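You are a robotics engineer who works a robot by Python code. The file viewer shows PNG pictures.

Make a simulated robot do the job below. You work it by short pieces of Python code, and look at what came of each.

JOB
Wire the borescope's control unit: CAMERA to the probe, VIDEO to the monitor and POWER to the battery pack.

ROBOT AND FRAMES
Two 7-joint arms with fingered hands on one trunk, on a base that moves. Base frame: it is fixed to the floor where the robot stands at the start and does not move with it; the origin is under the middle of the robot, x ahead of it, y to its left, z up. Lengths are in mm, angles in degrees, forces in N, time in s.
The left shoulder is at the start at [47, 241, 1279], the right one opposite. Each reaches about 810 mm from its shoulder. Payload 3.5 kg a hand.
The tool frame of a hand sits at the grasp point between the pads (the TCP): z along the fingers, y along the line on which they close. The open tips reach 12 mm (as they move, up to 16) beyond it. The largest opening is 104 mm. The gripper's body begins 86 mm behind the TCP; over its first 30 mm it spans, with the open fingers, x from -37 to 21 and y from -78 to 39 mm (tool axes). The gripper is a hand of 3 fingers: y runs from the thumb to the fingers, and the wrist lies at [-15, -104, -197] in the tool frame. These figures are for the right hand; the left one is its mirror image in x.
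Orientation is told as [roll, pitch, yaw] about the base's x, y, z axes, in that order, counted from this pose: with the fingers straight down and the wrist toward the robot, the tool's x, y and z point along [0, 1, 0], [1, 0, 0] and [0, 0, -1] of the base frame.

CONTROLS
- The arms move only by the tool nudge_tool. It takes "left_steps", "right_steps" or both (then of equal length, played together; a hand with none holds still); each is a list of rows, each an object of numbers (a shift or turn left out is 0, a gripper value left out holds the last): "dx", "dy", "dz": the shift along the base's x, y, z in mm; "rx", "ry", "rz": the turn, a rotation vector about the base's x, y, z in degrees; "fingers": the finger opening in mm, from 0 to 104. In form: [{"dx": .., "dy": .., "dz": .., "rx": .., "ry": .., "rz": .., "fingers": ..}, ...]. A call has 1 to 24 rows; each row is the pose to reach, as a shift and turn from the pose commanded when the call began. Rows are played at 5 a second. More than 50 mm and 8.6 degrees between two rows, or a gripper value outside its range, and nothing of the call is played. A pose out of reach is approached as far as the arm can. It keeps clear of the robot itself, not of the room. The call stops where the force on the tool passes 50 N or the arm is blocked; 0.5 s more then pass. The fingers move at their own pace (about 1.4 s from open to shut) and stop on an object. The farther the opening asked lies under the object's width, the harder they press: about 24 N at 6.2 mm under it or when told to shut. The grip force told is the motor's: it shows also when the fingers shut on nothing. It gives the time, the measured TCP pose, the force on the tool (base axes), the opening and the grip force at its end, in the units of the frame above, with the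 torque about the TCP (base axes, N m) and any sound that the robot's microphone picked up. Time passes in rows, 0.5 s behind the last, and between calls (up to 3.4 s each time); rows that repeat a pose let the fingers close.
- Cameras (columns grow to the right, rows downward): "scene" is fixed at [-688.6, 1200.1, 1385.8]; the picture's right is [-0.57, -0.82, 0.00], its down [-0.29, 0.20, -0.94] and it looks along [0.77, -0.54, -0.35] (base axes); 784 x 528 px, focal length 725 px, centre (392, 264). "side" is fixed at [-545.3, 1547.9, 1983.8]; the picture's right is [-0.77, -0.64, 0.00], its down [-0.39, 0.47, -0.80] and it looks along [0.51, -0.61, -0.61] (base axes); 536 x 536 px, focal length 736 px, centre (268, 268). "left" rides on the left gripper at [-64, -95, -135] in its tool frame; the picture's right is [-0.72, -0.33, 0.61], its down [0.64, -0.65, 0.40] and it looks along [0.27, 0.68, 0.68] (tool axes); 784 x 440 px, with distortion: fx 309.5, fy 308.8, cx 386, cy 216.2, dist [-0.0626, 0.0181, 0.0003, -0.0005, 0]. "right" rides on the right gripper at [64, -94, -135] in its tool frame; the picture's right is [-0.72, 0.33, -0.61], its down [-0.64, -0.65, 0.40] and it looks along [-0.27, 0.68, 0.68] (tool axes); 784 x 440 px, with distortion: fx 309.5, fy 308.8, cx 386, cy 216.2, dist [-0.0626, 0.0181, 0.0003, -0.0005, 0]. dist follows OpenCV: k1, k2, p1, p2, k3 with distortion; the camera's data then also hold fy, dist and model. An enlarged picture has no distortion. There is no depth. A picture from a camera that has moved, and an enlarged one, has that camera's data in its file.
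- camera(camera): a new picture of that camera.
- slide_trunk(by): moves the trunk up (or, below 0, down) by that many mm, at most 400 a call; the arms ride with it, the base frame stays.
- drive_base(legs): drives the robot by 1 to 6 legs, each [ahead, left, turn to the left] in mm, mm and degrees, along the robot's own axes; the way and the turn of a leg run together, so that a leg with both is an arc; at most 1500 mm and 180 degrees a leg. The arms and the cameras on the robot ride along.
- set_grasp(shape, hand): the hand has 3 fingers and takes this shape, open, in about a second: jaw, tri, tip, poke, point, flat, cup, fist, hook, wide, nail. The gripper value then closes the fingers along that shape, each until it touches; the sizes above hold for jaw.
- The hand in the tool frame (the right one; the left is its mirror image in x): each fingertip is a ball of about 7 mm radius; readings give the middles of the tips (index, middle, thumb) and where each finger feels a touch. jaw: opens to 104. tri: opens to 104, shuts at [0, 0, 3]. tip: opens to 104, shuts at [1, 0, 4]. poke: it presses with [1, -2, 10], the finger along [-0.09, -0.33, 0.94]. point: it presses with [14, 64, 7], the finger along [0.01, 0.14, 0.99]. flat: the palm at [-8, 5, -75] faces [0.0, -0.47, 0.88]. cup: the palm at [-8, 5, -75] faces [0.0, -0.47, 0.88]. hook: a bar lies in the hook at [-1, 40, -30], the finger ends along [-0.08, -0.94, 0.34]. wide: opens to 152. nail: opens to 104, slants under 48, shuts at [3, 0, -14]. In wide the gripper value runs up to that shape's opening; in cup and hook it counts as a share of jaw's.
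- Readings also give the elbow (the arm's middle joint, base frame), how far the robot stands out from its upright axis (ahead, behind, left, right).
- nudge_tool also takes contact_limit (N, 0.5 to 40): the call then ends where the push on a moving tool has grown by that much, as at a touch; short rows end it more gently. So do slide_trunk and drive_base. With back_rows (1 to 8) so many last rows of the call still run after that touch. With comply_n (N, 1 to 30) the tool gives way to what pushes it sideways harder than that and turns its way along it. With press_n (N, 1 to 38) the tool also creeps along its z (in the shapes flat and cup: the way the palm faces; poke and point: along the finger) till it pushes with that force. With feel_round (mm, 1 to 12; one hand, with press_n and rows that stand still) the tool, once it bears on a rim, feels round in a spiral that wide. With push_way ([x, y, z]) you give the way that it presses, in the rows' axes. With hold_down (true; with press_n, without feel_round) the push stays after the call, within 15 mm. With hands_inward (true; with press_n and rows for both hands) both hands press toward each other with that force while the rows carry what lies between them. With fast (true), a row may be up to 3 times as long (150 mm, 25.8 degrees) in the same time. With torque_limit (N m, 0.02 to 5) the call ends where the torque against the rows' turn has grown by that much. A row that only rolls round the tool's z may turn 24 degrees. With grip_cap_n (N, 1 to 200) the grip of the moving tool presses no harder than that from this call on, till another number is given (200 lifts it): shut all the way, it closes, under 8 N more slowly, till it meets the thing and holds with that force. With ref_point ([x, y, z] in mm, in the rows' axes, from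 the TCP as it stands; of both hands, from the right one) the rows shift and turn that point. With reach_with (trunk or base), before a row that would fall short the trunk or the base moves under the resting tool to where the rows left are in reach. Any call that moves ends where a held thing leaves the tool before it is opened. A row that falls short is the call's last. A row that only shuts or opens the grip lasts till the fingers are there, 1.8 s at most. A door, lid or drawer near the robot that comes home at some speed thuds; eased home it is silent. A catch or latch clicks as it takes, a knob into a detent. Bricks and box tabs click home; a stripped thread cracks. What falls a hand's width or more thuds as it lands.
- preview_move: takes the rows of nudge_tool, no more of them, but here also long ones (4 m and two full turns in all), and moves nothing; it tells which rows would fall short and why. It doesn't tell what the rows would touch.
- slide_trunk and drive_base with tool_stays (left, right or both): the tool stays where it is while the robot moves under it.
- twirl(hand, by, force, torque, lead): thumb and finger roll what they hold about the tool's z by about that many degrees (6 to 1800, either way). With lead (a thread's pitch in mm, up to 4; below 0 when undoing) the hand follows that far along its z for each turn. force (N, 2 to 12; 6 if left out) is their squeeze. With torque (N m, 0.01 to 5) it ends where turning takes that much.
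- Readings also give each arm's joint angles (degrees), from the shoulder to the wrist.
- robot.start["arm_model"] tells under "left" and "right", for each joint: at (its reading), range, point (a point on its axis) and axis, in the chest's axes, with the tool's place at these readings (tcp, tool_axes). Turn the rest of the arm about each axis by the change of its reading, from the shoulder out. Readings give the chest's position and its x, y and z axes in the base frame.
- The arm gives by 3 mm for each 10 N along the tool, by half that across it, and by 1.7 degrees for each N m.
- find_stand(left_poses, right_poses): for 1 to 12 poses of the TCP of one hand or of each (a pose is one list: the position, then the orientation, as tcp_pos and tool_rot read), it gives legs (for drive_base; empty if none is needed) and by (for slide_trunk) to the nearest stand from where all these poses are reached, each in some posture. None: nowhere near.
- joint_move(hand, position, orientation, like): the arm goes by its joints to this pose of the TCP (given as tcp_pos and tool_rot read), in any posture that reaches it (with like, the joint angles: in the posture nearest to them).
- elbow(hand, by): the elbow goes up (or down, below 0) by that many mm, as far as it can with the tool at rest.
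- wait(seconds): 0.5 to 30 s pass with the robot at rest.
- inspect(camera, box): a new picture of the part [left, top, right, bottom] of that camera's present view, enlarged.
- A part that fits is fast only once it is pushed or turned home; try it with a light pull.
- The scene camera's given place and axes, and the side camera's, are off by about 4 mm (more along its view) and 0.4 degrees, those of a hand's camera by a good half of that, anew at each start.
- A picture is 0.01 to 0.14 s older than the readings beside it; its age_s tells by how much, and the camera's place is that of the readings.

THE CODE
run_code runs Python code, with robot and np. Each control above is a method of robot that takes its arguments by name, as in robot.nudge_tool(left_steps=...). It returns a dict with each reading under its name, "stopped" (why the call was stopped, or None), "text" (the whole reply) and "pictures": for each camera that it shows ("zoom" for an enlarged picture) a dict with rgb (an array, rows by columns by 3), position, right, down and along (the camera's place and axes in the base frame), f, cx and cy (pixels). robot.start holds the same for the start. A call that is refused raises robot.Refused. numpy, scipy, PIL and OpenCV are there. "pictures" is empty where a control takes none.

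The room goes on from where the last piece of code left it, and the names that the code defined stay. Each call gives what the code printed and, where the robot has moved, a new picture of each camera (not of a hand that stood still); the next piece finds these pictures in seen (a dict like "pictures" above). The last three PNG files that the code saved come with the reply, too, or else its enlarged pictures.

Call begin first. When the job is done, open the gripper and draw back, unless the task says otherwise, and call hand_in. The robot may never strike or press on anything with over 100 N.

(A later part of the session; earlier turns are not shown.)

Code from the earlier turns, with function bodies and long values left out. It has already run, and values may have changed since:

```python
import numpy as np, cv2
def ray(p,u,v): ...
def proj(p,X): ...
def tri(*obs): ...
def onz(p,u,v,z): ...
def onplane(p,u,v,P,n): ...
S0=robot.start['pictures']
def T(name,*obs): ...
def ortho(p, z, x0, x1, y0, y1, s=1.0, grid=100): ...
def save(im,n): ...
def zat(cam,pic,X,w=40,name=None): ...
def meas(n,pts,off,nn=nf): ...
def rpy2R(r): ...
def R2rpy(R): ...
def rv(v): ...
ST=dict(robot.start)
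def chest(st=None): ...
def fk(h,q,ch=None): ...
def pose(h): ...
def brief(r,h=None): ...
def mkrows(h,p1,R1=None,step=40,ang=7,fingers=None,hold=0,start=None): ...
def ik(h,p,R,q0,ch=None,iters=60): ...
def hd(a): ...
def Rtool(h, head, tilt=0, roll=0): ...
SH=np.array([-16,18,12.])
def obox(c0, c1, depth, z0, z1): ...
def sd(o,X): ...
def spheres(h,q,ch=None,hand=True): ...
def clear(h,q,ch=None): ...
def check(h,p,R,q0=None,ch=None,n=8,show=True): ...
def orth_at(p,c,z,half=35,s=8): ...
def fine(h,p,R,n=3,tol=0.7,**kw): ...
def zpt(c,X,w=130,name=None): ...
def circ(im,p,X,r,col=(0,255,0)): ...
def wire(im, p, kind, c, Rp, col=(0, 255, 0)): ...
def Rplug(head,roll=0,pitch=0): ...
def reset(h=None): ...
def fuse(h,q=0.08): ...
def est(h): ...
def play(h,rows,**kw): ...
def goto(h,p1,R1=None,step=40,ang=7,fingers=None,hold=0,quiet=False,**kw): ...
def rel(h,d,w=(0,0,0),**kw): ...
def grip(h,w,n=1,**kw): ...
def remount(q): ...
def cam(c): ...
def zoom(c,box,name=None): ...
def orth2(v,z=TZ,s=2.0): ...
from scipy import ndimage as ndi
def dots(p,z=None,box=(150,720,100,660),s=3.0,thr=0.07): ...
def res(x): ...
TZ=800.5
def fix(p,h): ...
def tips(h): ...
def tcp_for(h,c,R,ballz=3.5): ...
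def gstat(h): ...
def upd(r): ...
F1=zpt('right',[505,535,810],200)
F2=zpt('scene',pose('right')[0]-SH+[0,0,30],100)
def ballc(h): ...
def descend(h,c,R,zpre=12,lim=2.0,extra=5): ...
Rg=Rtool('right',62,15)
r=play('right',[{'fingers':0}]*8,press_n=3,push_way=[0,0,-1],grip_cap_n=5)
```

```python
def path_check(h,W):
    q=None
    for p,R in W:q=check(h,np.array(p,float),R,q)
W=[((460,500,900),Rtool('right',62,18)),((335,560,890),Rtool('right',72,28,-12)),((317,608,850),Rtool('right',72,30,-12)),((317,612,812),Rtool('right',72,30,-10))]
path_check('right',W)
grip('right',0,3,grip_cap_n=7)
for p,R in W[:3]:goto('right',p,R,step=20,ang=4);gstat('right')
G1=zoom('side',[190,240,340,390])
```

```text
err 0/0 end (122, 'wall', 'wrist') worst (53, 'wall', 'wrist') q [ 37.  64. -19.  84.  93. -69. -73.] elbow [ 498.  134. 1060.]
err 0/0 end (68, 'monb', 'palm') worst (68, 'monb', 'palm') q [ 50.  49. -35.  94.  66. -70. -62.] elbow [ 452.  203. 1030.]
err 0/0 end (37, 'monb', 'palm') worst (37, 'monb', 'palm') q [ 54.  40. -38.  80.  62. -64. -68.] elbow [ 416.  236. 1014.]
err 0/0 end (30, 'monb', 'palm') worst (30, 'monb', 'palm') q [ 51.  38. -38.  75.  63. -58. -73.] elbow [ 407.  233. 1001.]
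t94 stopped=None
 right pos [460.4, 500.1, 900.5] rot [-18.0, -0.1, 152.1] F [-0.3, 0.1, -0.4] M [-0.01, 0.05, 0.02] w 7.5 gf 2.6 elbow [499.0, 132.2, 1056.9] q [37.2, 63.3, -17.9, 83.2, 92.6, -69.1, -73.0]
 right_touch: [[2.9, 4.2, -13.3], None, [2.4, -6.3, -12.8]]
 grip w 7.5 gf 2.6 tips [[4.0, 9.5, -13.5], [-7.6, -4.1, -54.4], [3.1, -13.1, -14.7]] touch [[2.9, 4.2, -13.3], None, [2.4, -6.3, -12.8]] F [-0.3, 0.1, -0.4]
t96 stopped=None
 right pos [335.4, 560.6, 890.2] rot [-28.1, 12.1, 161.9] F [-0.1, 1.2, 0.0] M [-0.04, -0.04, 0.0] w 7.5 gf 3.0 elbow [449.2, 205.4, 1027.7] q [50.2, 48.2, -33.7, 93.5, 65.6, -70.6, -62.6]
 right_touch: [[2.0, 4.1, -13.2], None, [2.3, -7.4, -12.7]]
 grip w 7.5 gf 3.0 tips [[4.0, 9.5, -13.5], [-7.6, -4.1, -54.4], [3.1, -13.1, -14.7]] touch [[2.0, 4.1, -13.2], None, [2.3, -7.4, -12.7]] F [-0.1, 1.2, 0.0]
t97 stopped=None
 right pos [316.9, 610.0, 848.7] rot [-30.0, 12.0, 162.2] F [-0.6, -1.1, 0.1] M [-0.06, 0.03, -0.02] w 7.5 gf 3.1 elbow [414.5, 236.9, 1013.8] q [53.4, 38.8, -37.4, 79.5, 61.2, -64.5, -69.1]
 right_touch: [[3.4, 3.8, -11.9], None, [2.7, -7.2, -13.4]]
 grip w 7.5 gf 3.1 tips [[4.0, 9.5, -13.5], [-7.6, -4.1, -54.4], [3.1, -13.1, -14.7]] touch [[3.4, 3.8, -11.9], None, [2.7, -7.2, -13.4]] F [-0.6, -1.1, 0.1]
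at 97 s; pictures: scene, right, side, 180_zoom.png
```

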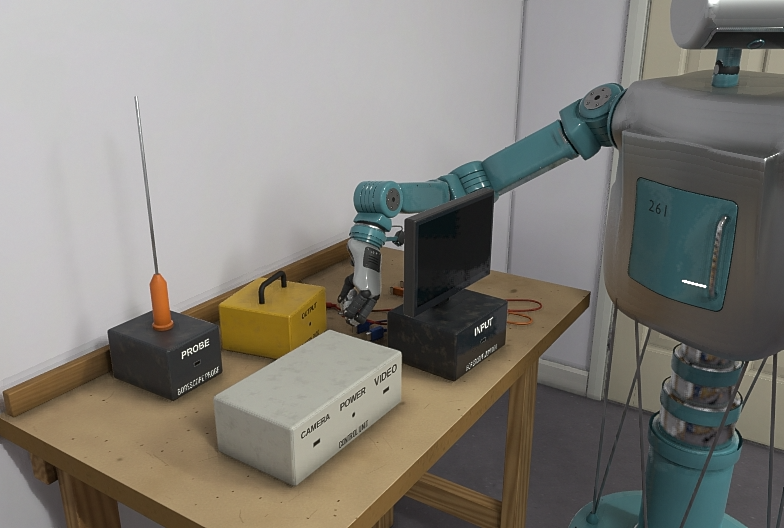

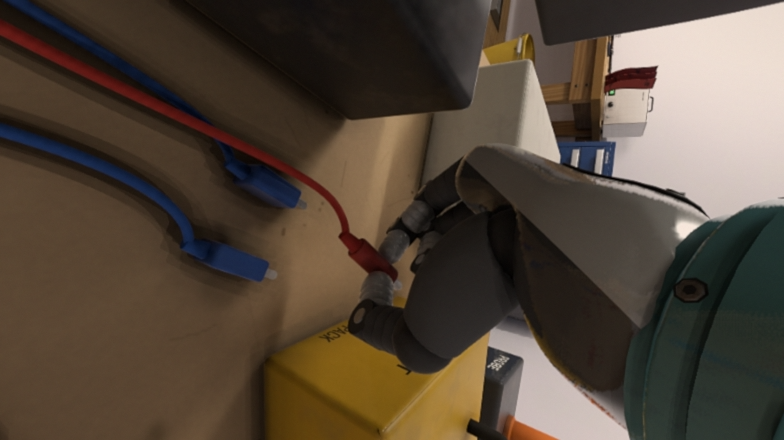

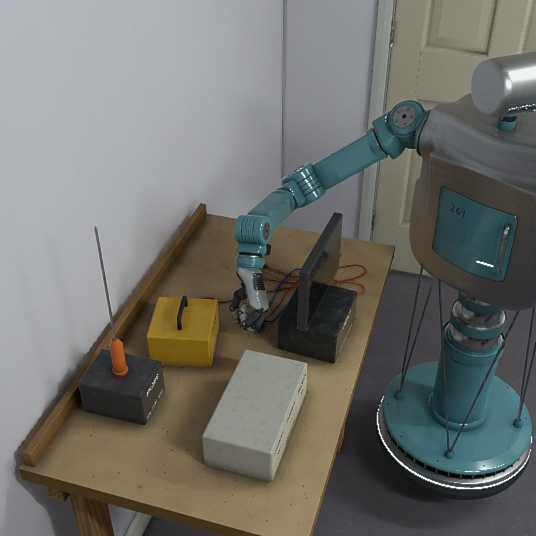

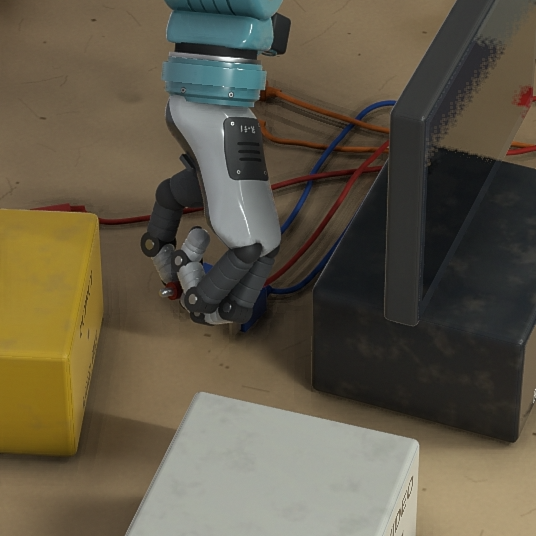

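```python
goto('right',[318,615,815],Rtool('right',72,24,-5),step=15,quiet=True)
r=goto('right',[318,615,792],None,step=3,contact_limit=2,quiet=True);print(tips('right')[[0,2]])
grip('right',24,3)
rel('right',[0,0,40],step=10,quiet=True)
path_check('right',[((400,500,920),Rtool('right',50,10,-15))])
goto('right',[400,500,920],Rtool('right',50,10,-15))
def mosaic(ps,z,box,s=1.8,grid=50):
    out=None
    for p in ps:
        o=ortho(p,z,*box,s,0)
        if out is None:out=o
        else:
            m=ndi.binary_dilation(out.sum(2)==0,iterations=2)&(o.sum(2)>0);out[m]=o[m]
    x0,x1,y0,y1=box
    for gx in np.arange(np.ceil(x0/grid)*grid,x1,grid):
        r_=int((x1-gx)*s);cv2.line(out,(0,r_),(8,r_),(0,255,255),1);cv2.putText(out,str(int(gx)),(10,r_+4),0,0.4,(255,255,0),1)
        for gy in np.arange(np.ceil(y0/grid)*grid,y1,grid):
            cv2.drawMarker(out,(int((y1-gy)*s),r_),(0,255,255),cv2.MARKER_CROSS,7,1)
    for gy in np.arange(np.ceil(y0/grid)*grid,y1,grid):
        cv2.putText(out,str(int(gy)),(int((y1-gy)*s)-12,12),0,0.4,(255,255,0),1)
    return out
def survey(box=(150,640,130,680),z=803,s=1.8,n='sv'):
    ps=[zoom('right',[0,0,392,220]),zoom('right',[0,220,392,440])];save(mosaic(ps,z,box,s),n);return ps
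goto('right',[430,400,1000],Rtool('right',40,5,-20),quiet=True)
SV=survey()
```

```text
t100 stopped=stopped in row 8 (right hand): the force on the tool changed by as much as was asked; the commanded pose now lies on the row's line, as far along as the tool got
 right pos [319.0, 614.1, 798.0] rot [-24.2, 5.0, 161.9] F [-0.1, -0.2, 0.1] M [0.02, 0.01, -0.03] w 7.1 gf 3.4 elbow [394.0, 242.5, 999.9] q [52.3, 34.2, -34.8, 64.4, 70.2, -60.7, -79.9]
 right_touch: [[2.9, 5.1, -10.8], None, [3.2, -7.8, -13.8]]
[[306.7 609.1 808.4]
 [327.4 601.6 811.7]]
err 0/0 end (118, 'bat', 'palm') worst (54, 'bat', 'palm') q [ 53.  55. -29.  93.  71. -86. -38.] elbow [ 474.  190. 1056.]
t105 stopped=None
 right pos [399.8, 498.8, 920.7] rot [-9.9, 14.8, 139.9] F [-0.2, 0.3, 0.0] M [-0.02, 0.01, 0.0] w 24.7 gf 0.1 elbow [472.7, 190.1, 1057.1] q [52.5, 55.0, -29.0, 92.6, 70.7, -86.4, -37.8]
at 106 s; pictures: scene, right, side, sv.png
```

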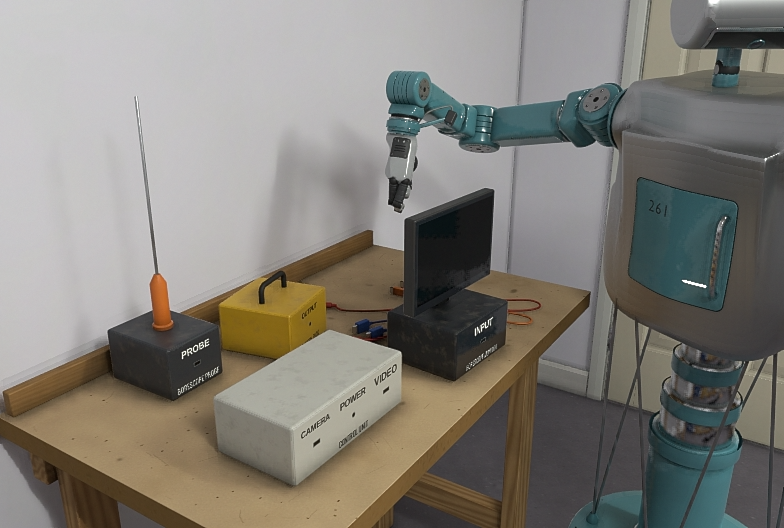

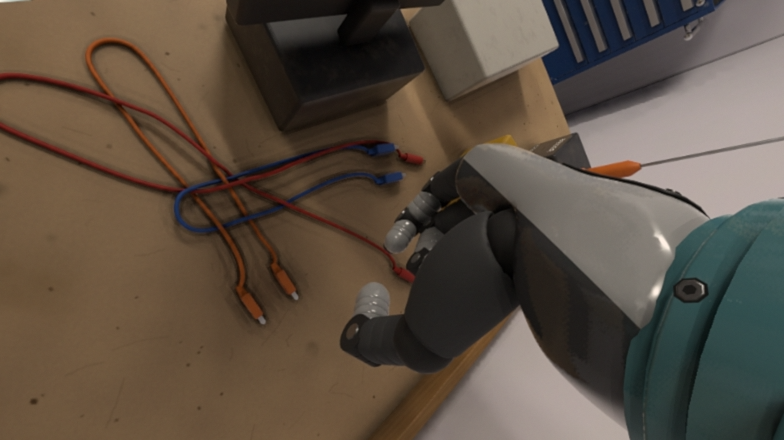

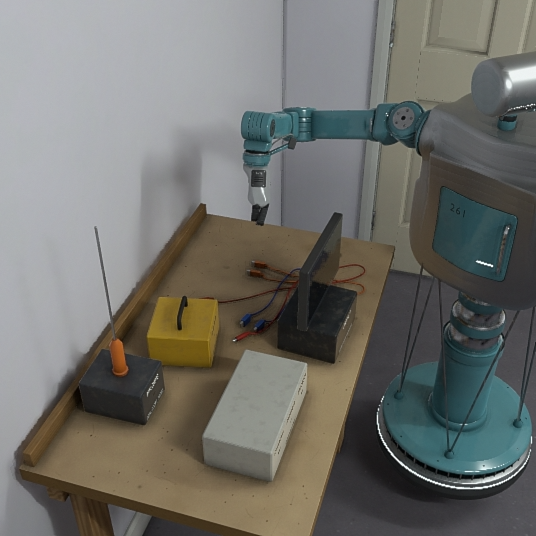

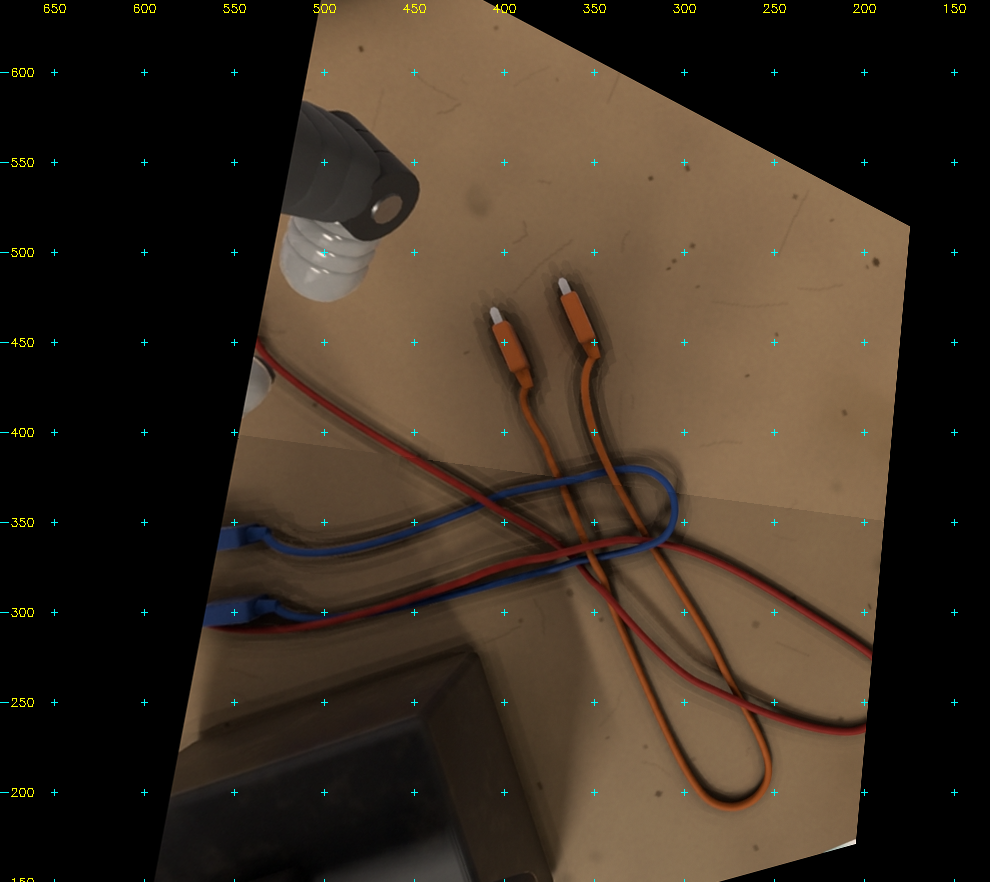

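```python
def hover(h,c,R,dz=45,z=805.5,w=None,half=50):
    t=np.array([c[0],c[1],z+dz])-R@ballc(h)
    check(h,t,R);goto(h,t,R,quiet=True,fingers=w)
    p=zpt(h,[c[0],c[1],z],170);save(orth_at(p,c,z,half,6),'hv');save(p['rgb'],'hv2');return p
Rg=Rtool('right',54,15)
H1=hover('right',(478,560),Rg,w=22)
```

```text
err 0/0 end (70, 'bat', 'palm') worst (70, 'bat', 'palm') q [ 52.  47. -22.  55.  81. -69. -79.] elbow [ 449.  210. 1033.]
at 107 s; pictures: scene, right, side, hv.png, hv2.png
```

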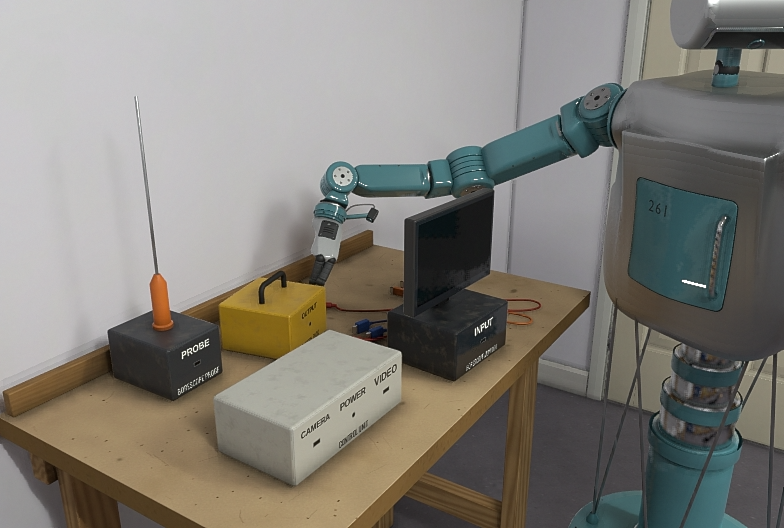

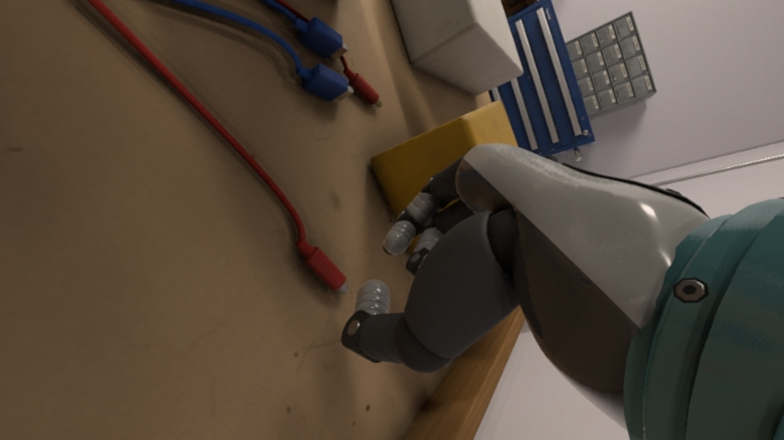

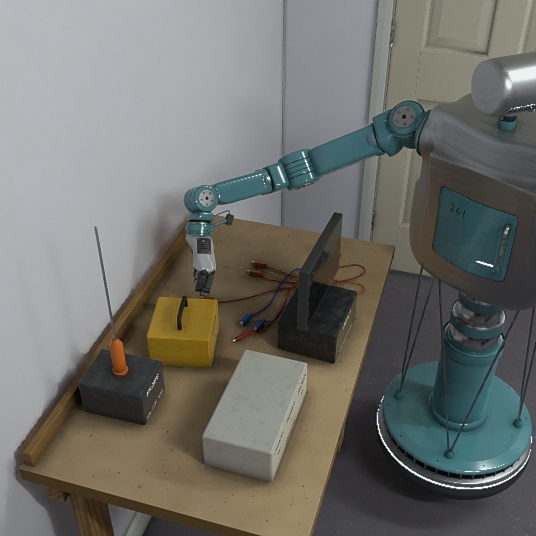

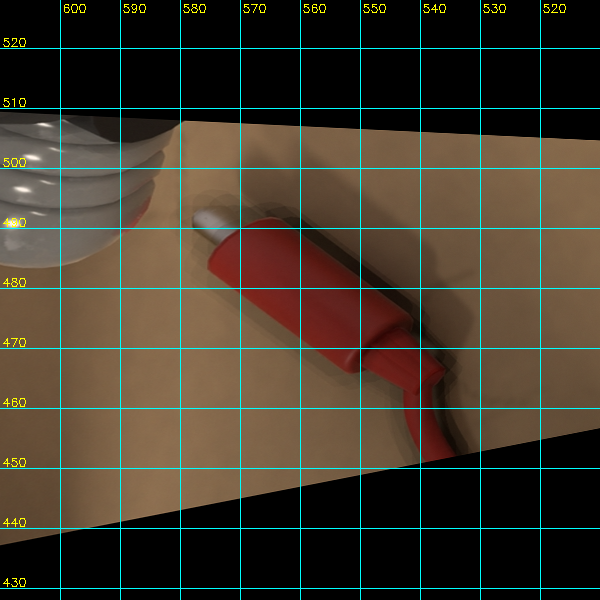

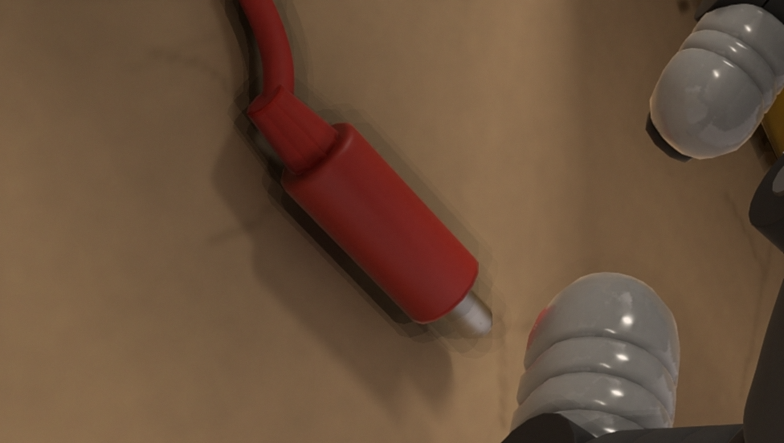

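```python
def nailpick(h,c,R,w=22,cap=5):
    descend(h,c,R)
    play(h,[{'fingers':w}]*3,press_n=3,push_way=[0,0,-1])
    r=play(h,[{'fingers':0}]*8,press_n=3,push_way=[0,0,-1],grip_cap_n=cap);gstat(h)
    rel(h,[0,0,24],step=8,quiet=True);gstat(h)
nailpick('right',(478.5,558.5),Rg)
W=[((440,510,900),Rtool('right',65,18)),((345,550,900),Rtool('right',90,28,-18)),((322,615,860),Rtool('right',95,30,-20)),((318,640,835),Rtool('right',95,30,-20))]
path_check('right',W)
for p,R in W[:3]:goto('right',p,R,step=20,ang=4,quiet=True)
gstat('right')
G1=zoom('side',[200,260,320,380])
```

```text
descend stopped: True tips [[463.1, 570.1, 808.9], [493.8, 547.8, 809.6]] mid [478.5 558.9 809.3] F [-0.4, 0.2, 2.1]
 grip w 7.9 gf 5.1 tips [[3.0, 10.0, -13.9], [-9.0, -2.4, -55.7], [3.2, -13.0, -16.2]] touch [[4.0, 7.2, -10.8], None, [2.9, -6.6, -14.2]] F [0.7, 0.4, 2.4]
 grip w 7.3 gf 3.0 tips [[3.1, 9.0, -14.0], [-8.7, -2.0, -54.9], [3.2, -13.5, -14.8]] touch [[3.0, 4.2, -12.0], None, [2.6, -8.5, -13.8]] F [0.5, 0.7, 0.5]
err 0/0 end (125, 'bat', 'palm') worst (71, 'bat', 'palm') q [ 39.  58. -15.  83.  88. -74. -73.] elbow [ 484.  150. 1041.]
err 0/0 end (77, 'monb', 'palm') worst (77, 'monb', 'palm') q [ 51.  48. -31.  91.  72. -80. -84.] elbow [ 450.  208. 1032.]
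err 0/0 end (46, 'monb', 'palm') worst (46, 'monb', 'palm') q [ 59.  36. -37.  71.  68. -75. -98.] elbow [ 402.  258. 1026.]
err 0/0 end (39, 'monb', 'palm') worst (39, 'monb', 'palm') q [  62.   30.  -38.   59.   67.  -71. -104.] elbow [ 378.  279. 1027.]
 grip w 7.3 gf 3.2 tips [[3.1, 9.0, -14.0], [-8.7, -2.0, -54.9], [3.2, -13.5, -14.8]] touch [[2.9, 4.1, -10.8], None, [3.4, -8.4, -13.4]] F [-0.4, -1.0, 0.3]
at 121 s; pictures: scene, right, side, 204_zoom.png
```

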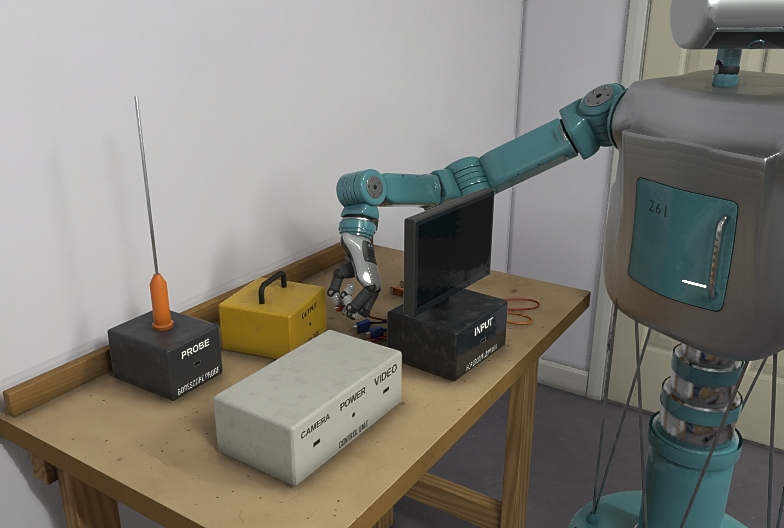

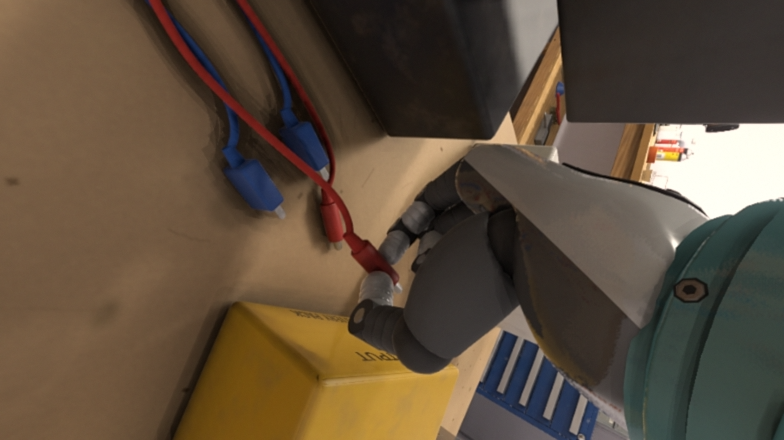

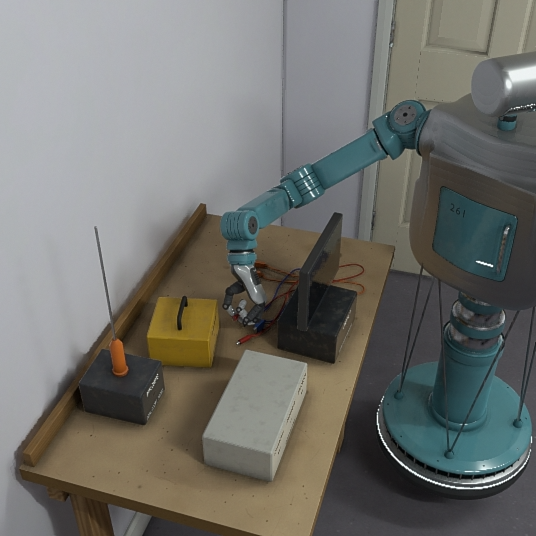

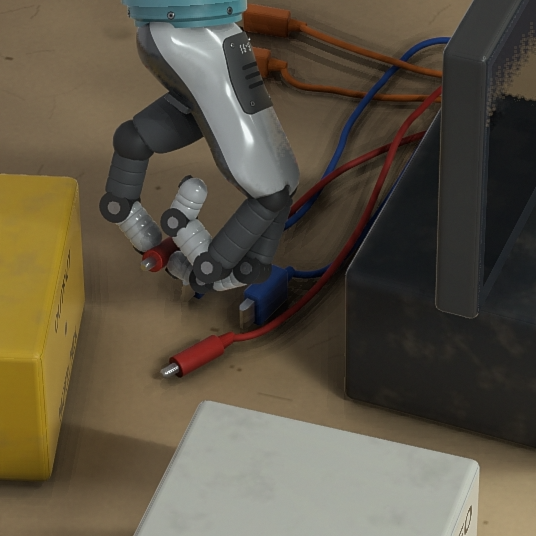

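```python
R_=Rtool('right',98,28,-12)
path_check('right',[((296,655,830),R_),((296,655,800),R_)])
goto('right',[296,655,835],R_,step=8,ang=3,contact_limit=4)
r=goto('right',[296,655,792],None,step=3,contact_limit=2,quiet=True);print(tips('right')[[0,2]])
G1=zoom('side',[200,260,320,380])
```

```text
err 0/0 end (38, 'monb', 'palm') worst (38, 'monb', 'palm') q [  68.   24.  -36.   41.   73.  -73. -115.] elbow [ 347.  307. 1045.]
err 0/0 end (22, 'bat', 'palm') worst (22, 'bat', 'palm') q [  67.   21.  -35.   34.   73.  -70. -121.] elbow [ 335.  311. 1042.]
t124 stopped=None
 right pos [296.1, 655.9, 835.9] rot [-28.2, 12.1, -172.0] F [0.1, 0.6, -0.6] M [-0.02, 0.0, 0.02] w 7.3 gf 2.9 elbow [346.8, 305.8, 1048.8] q [68.0, 23.6, -35.4, 41.2, 72.6, -73.8, -115.0]
 right_touch: [[2.2, 3.8, -11.0], None, [2.5, -8.1, -13.8]]
t127 stopped=stopped in row 14 (right hand): the force on the tool changed by as much as was asked; the commanded pose now lies on the row's line, as far along as the tool got
 right pos [295.3, 655.0, 798.7] rot [-28.2, 12.1, -172.0] F [0.5, -0.4, 0.1] M [0.0, 0.02, -0.03] w 7.3 gf 3.0 elbow [332.2, 309.6, 1042.2] q [67.5, 20.8, -34.9, 33.6, 72.5, -70.0, -120.9]
 right_touch: [[2.9, 5.0, -10.3], None, [3.9, -8.2, -12.7]]
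[[285.6 644.2 807.4]
 [308.2 646.6 812.6]]
at 127 s; pictures: scene, right, side, 208_zoom.png
```

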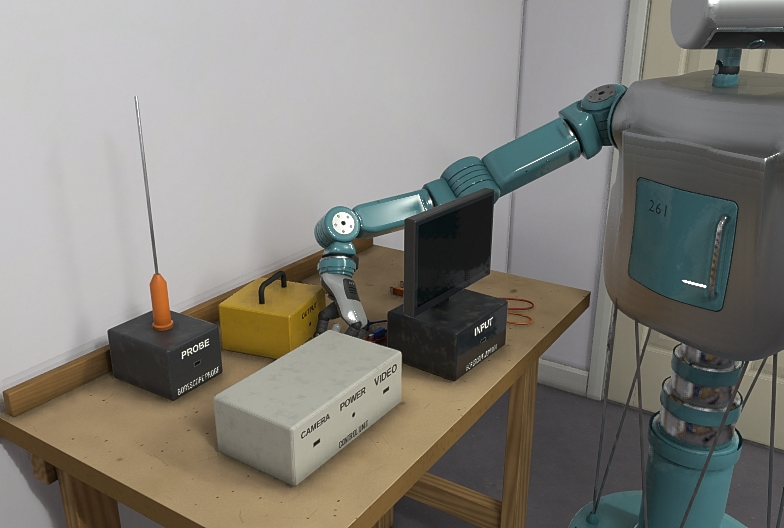

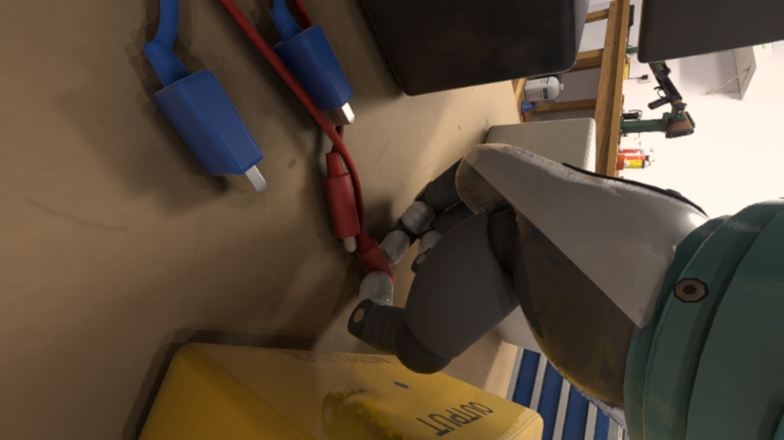

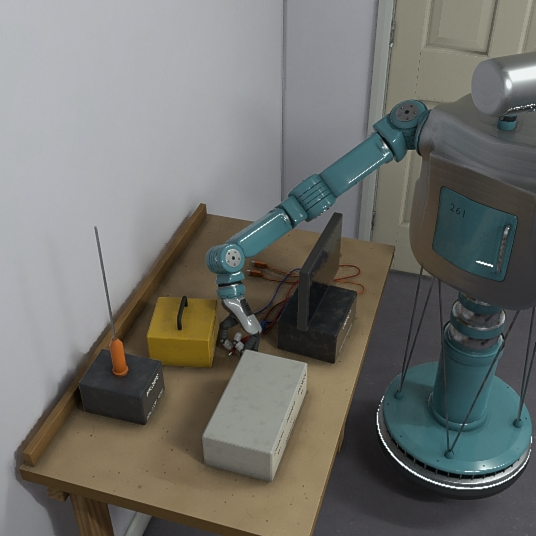

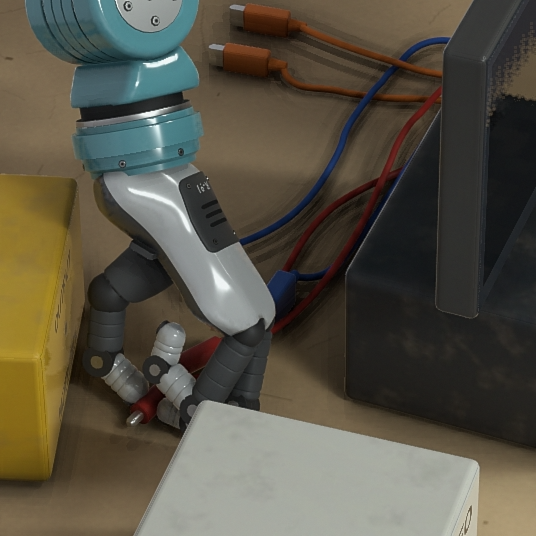

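```python
grip('right',20,3)
rel('right',[0,-10,45],step=10,quiet=True)
W=[((340,580,930),Rtool('right',80,20,-15)),((420,440,960),Rtool('right',45,5,-20))]
path_check('right',W)
for p,R in W:goto('right',p,R,quiet=True)
SV=survey(box=(230,560,230,600),s=2.6)
upd(robot.set_grasp(shape='jaw',hand='right'));grip('right',26)
Rg=Rtool('right',22,0)
H1=hover('right',(465,359),Rg,z=816,dz=30)
```

```text
err 0/0 end (105, 'screen', 'palm') worst (44, 'monb', 'palm') q [ 63.  40. -32.  79.  68. -88. -73.] elbow [ 420.  257. 1049.]
err 0/0 end (148, 'screen', 'cam') worst (109, 'screen', 'palm') q [ 49.  60. -20. 100.  74. -99. -29.] elbow [ 489.  166. 1067.]
err 0/0 end (104, 'table', 'palm') worst (104, 'table', 'palm') q [-18.  56.  30. 109.  78. -65. -28.] elbow [ 480.   -5. 1020.]
at 139 s; pictures: scene, right, side, sv.png, hv.png, hv2.png
```

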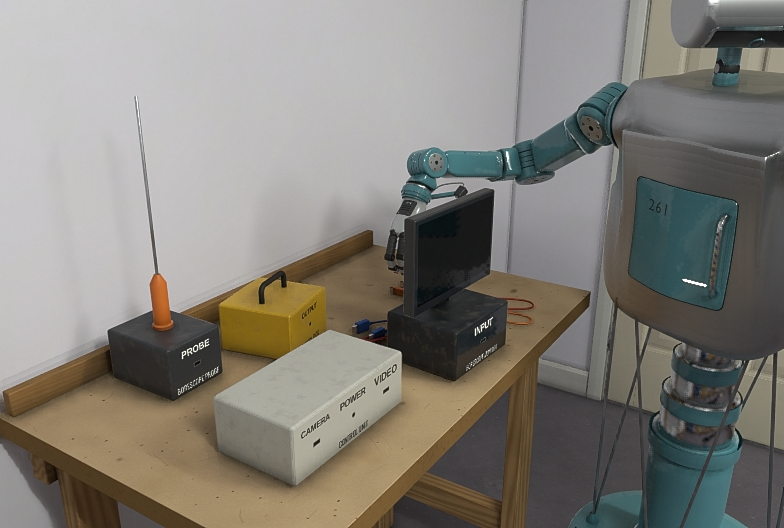

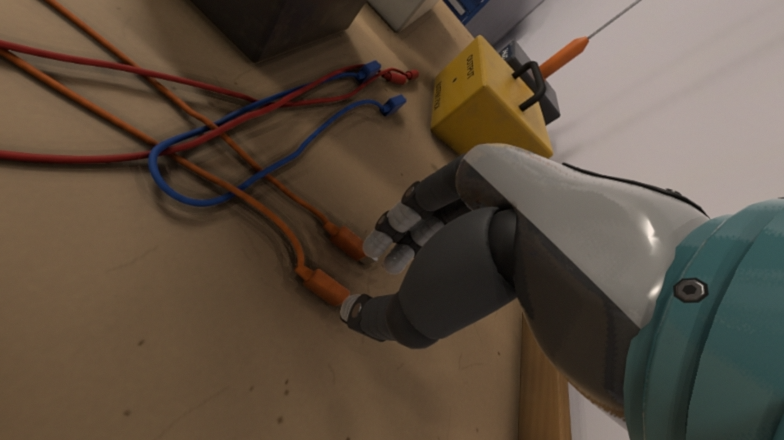

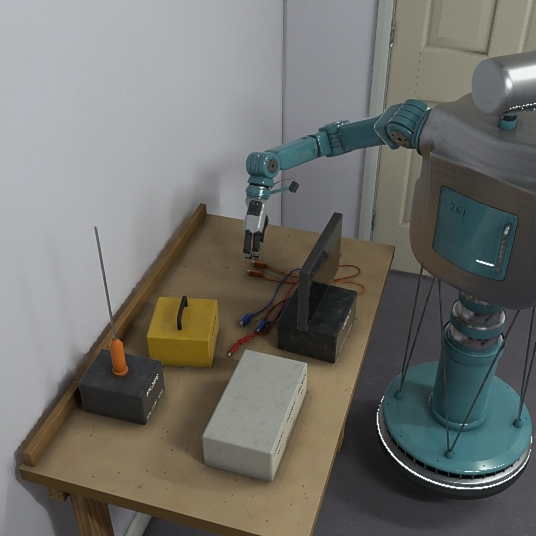

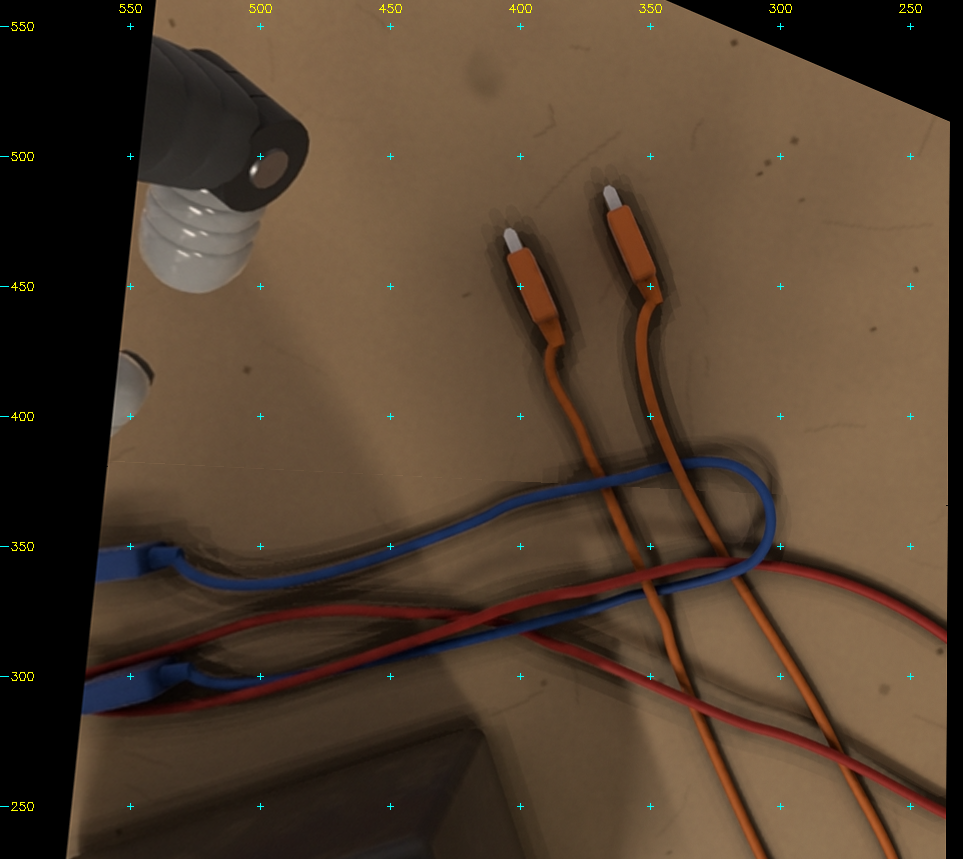

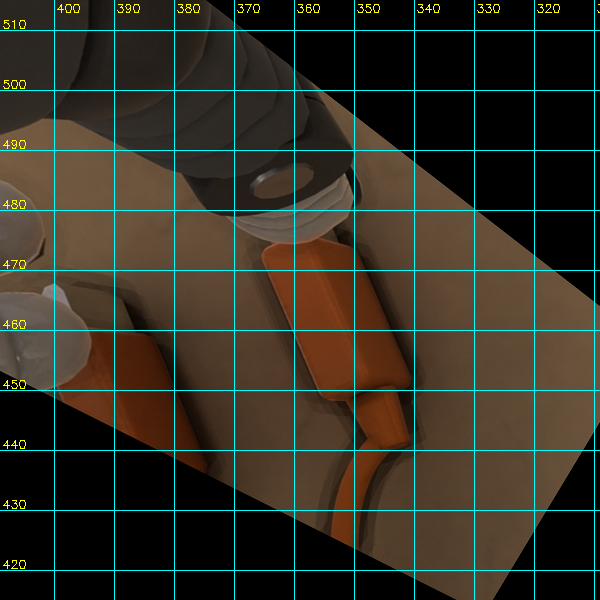

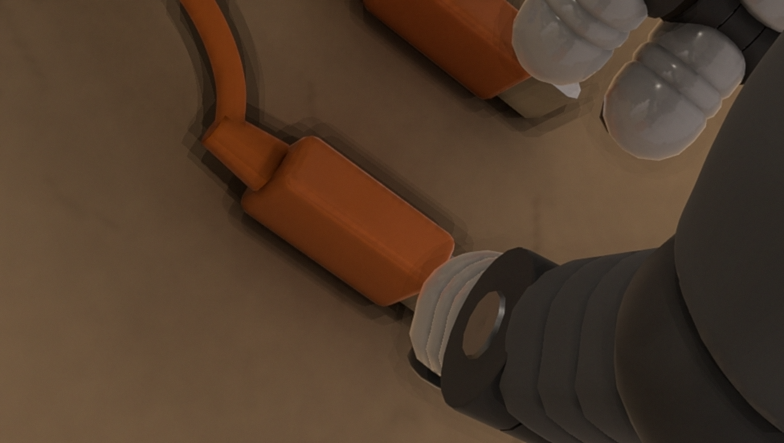

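```python
def jawc(h):
    t=np.array(ST[h+'_fingertips']);c=(t[0]+t[1])/4+t[2]/2;c[0]=(t[0][0]+t[1][0])/2;return c
t=np.array([462,357,810.])-Rg@jawc('right')
goto('right',t+[0,0,12],Rg,step=10,quiet=True)
goto('right',t,Rg,step=3,contact_limit=3)
grip('right',0,8,grip_cap_n=15);gstat('right')
rel('right',[0,0,25],step=8,quiet=True);gstat('right')
E3=zpt('right',pose('right')[0],160)
E4=zpt('side',pose('right')[0]-SH,70)
```

```text
t141 stopped=stopped in row 5 (right hand): the force on the tool changed by as much as was asked; the commanded pose now lies on the row's line, as far along as the tool got
 right pos [460.6, 357.7, 817.8] rot [0.1, -0.2, 112.1] F [-0.3, -0.1, 1.4] M [0.08, 0.02, -0.03] w 26.7 gf 0.0 elbow [472.8, -11.8, 1010.1] q [-18.2, 54.1, 25.3, 107.6, 75.5, -60.4, -29.6]
 right_touch: [None, [-10.1, 35.8, 1.7], None]
 grip w 3.4 gf 14.7 tips [[5.8, 7.8, 3.7], [-10.4, 6.8, 2.9], [-0.6, -11.2, 3.4]] touch [[6.2, 2.6, 4.4], [-10.4, 1.5, 4.3], [-0.7, -5.9, 2.3]] F [0.2, 0.8, -0.4]
 grip w 3.4 gf 15.5 tips [[5.8, 7.8, 3.7], [-10.4, 6.8, 2.9], [0.7, -10.8, 3.3]] touch [[6.0, 2.9, 3.4], [-10.0, 2.3, 3.9], [0.0, -6.2, 2.9]] F [-0.5, -0.2, -0.5]
at 145 s; pictures: scene, right, side, 227_zoom.png, 229_zoom.png
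```

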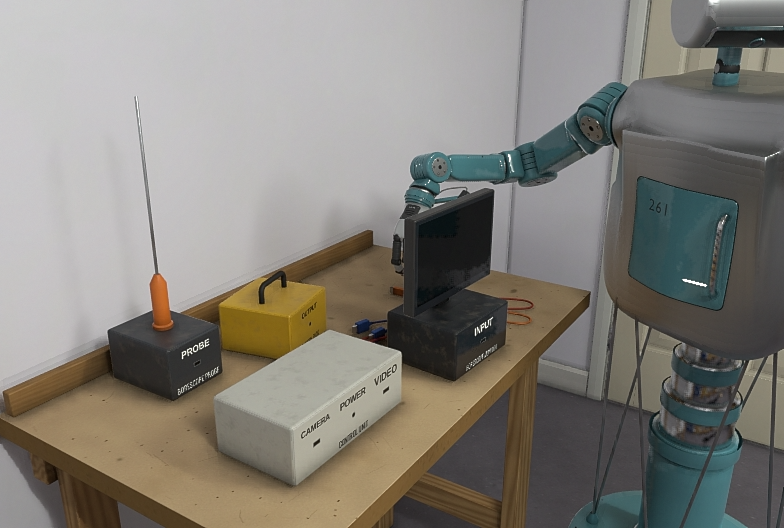

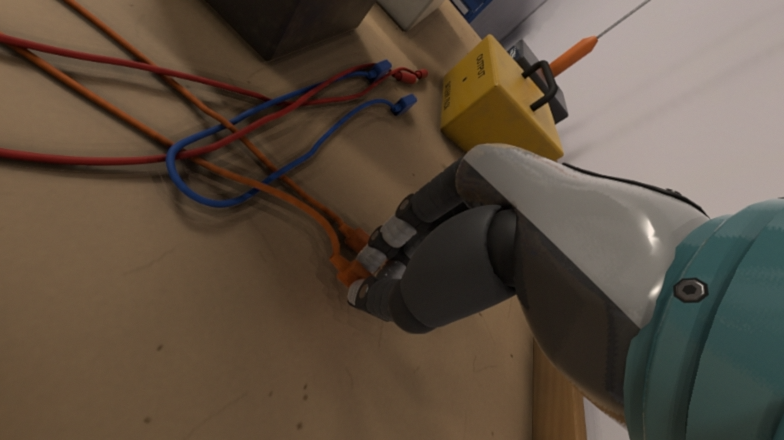

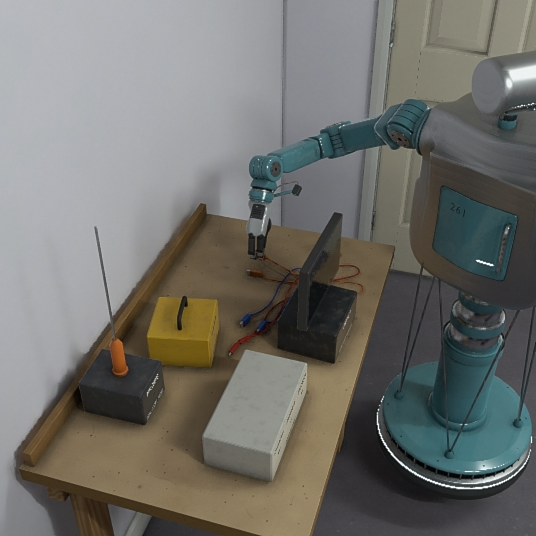

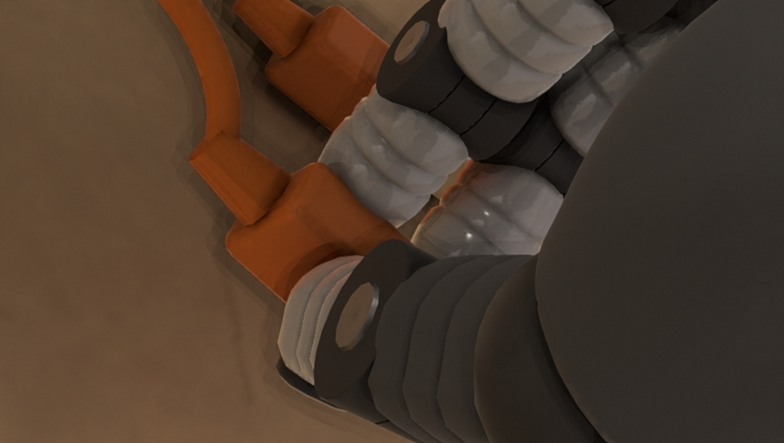

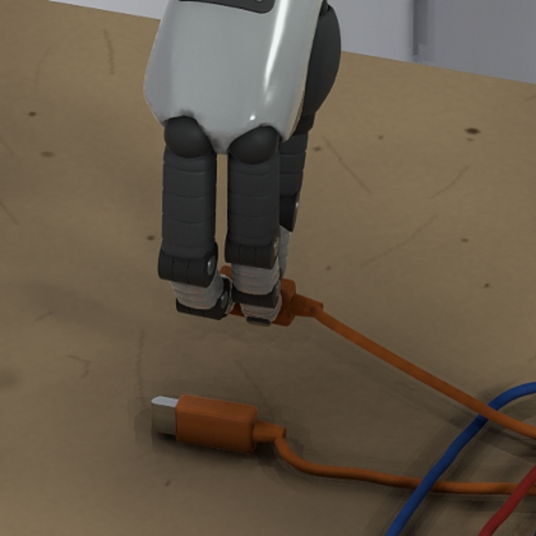

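```python
W=[((440,375,870),Rtool('right',40,0)),((370,430,860),Rtool('right',80,8,-8)),((340,448,840),Rtool('right',95,8,-8)),((340,448,818),Rtool('right',95,8,-8))]
path_check('right',W)
for p,R in W[:3]:goto('right',p,R,step=15,ang=5,quiet=True)
gstat('right')
G1=zoom('side',[220,230,320,330])
```

```text
err 0/0 end (124, 'table', 'palm') worst (100, 'table', 'palm') q [-10.  63.  21. 106.  90. -68. -42.] elbow [ 498.   26. 1046.]
err 0/0 end (62, 'monb', 'palm') worst (62, 'monb', 'palm') q [ 31.  58. -18.  99.  86. -83. -69.] elbow [ 483.  130. 1031.]
err 0/0 end (30, 'monb', 'palm') worst (30, 'monb', 'palm') q [ 39.  51. -25.  92.  84. -89. -82.] elbow [ 459.  168. 1014.]
err 0/0 end (21, 'monb', 'palm') worst (21, 'monb', 'palm') q [ 37.  50. -26.  90.  83. -87. -84.] elbow [ 455.  166. 1007.]
 grip w 3.3 gf 14.8 tips [[5.8, 7.8, 3.7], [-11.6, 6.3, 3.2], [0.5, -10.6, 3.5]] touch [[6.7, 2.3, 3.6], [-10.6, 1.4, 3.7], [0.1, -6.7, 3.1]] F [0.3, -0.4, -0.5]
at 150 s; pictures: scene, right, side, 234_zoom.png
```

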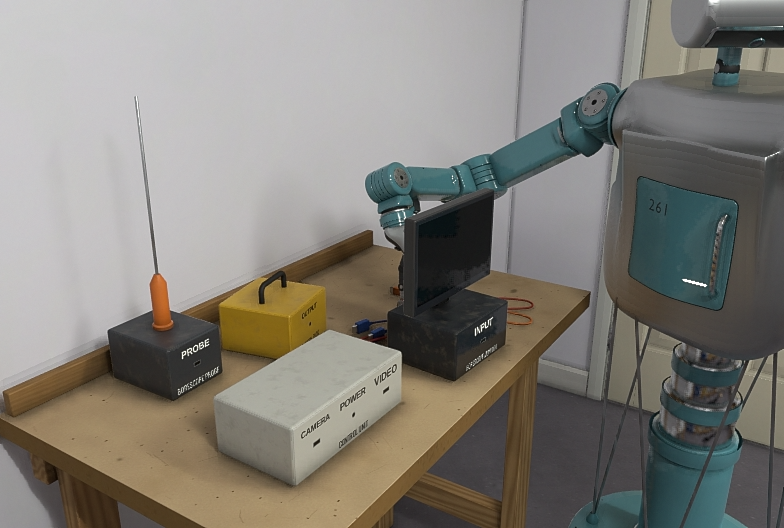

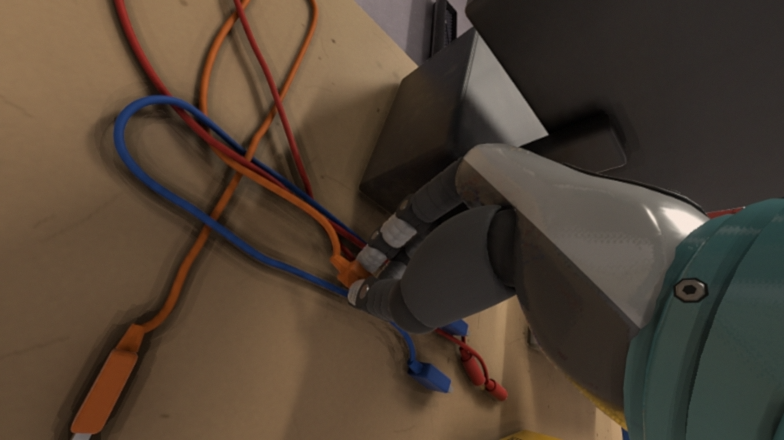

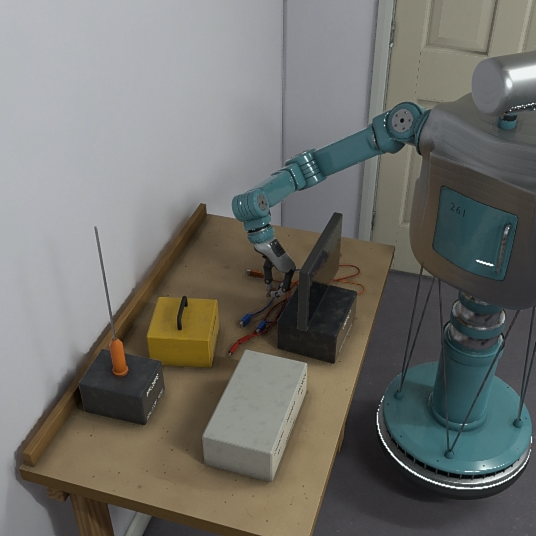

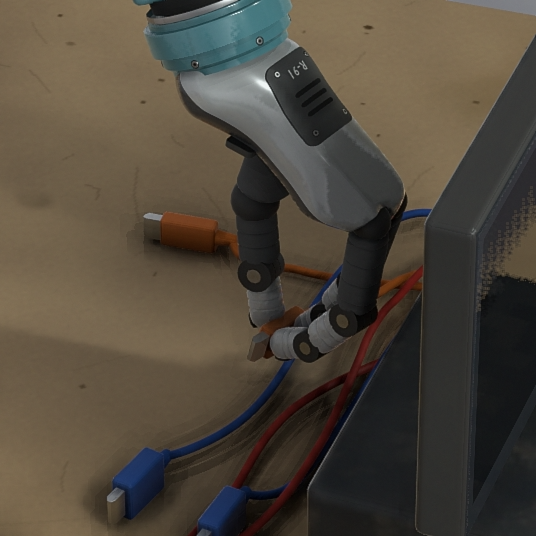

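```python
goto('right',[336,438,832],None,step=10,quiet=True)
goto('right',[336,438,815],None,step=3,contact_limit=2)
grip('right',18,4)
rel('right',[0,0,35],step=8,quiet=True)
W=[((400,500,900),Rtool('right',85,10,-15))]
path_check('right',W)
for p,R in W:goto('right',p,R,quiet=True)
SV=survey(box=(250,500,280,640),s=2.8)
```

```text
t153 stopped=stopped in row 6 (right hand): the force on the tool changed by as much as was asked; the commanded pose now lies on the row's line, as far along as the tool got
 right pos [336.5, 439.3, 818.6] rot [-8.0, 8.0, -174.9] F [0.1, -0.2, 0.5] M [-0.03, 0.0, 0.02] w 3.3 gf 14.7 elbow [457.0, 158.0, 1004.8] q [35.4, 50.4, -24.7, 92.5, 82.9, -86.6, -83.1]
 right_touch: [[6.0, 2.5, 3.2], [-10.8, 1.8, 4.7], [-1.5, -5.8, 2.9]]
err 0/0 end (115, 'monb', 'palm') worst (45, 'monb', 'palm') q [ 53.  50. -26.  82.  77. -95. -78.] elbow [ 457.  206. 1045.]
at 157 s; pictures: scene, right, side, sv.png
```

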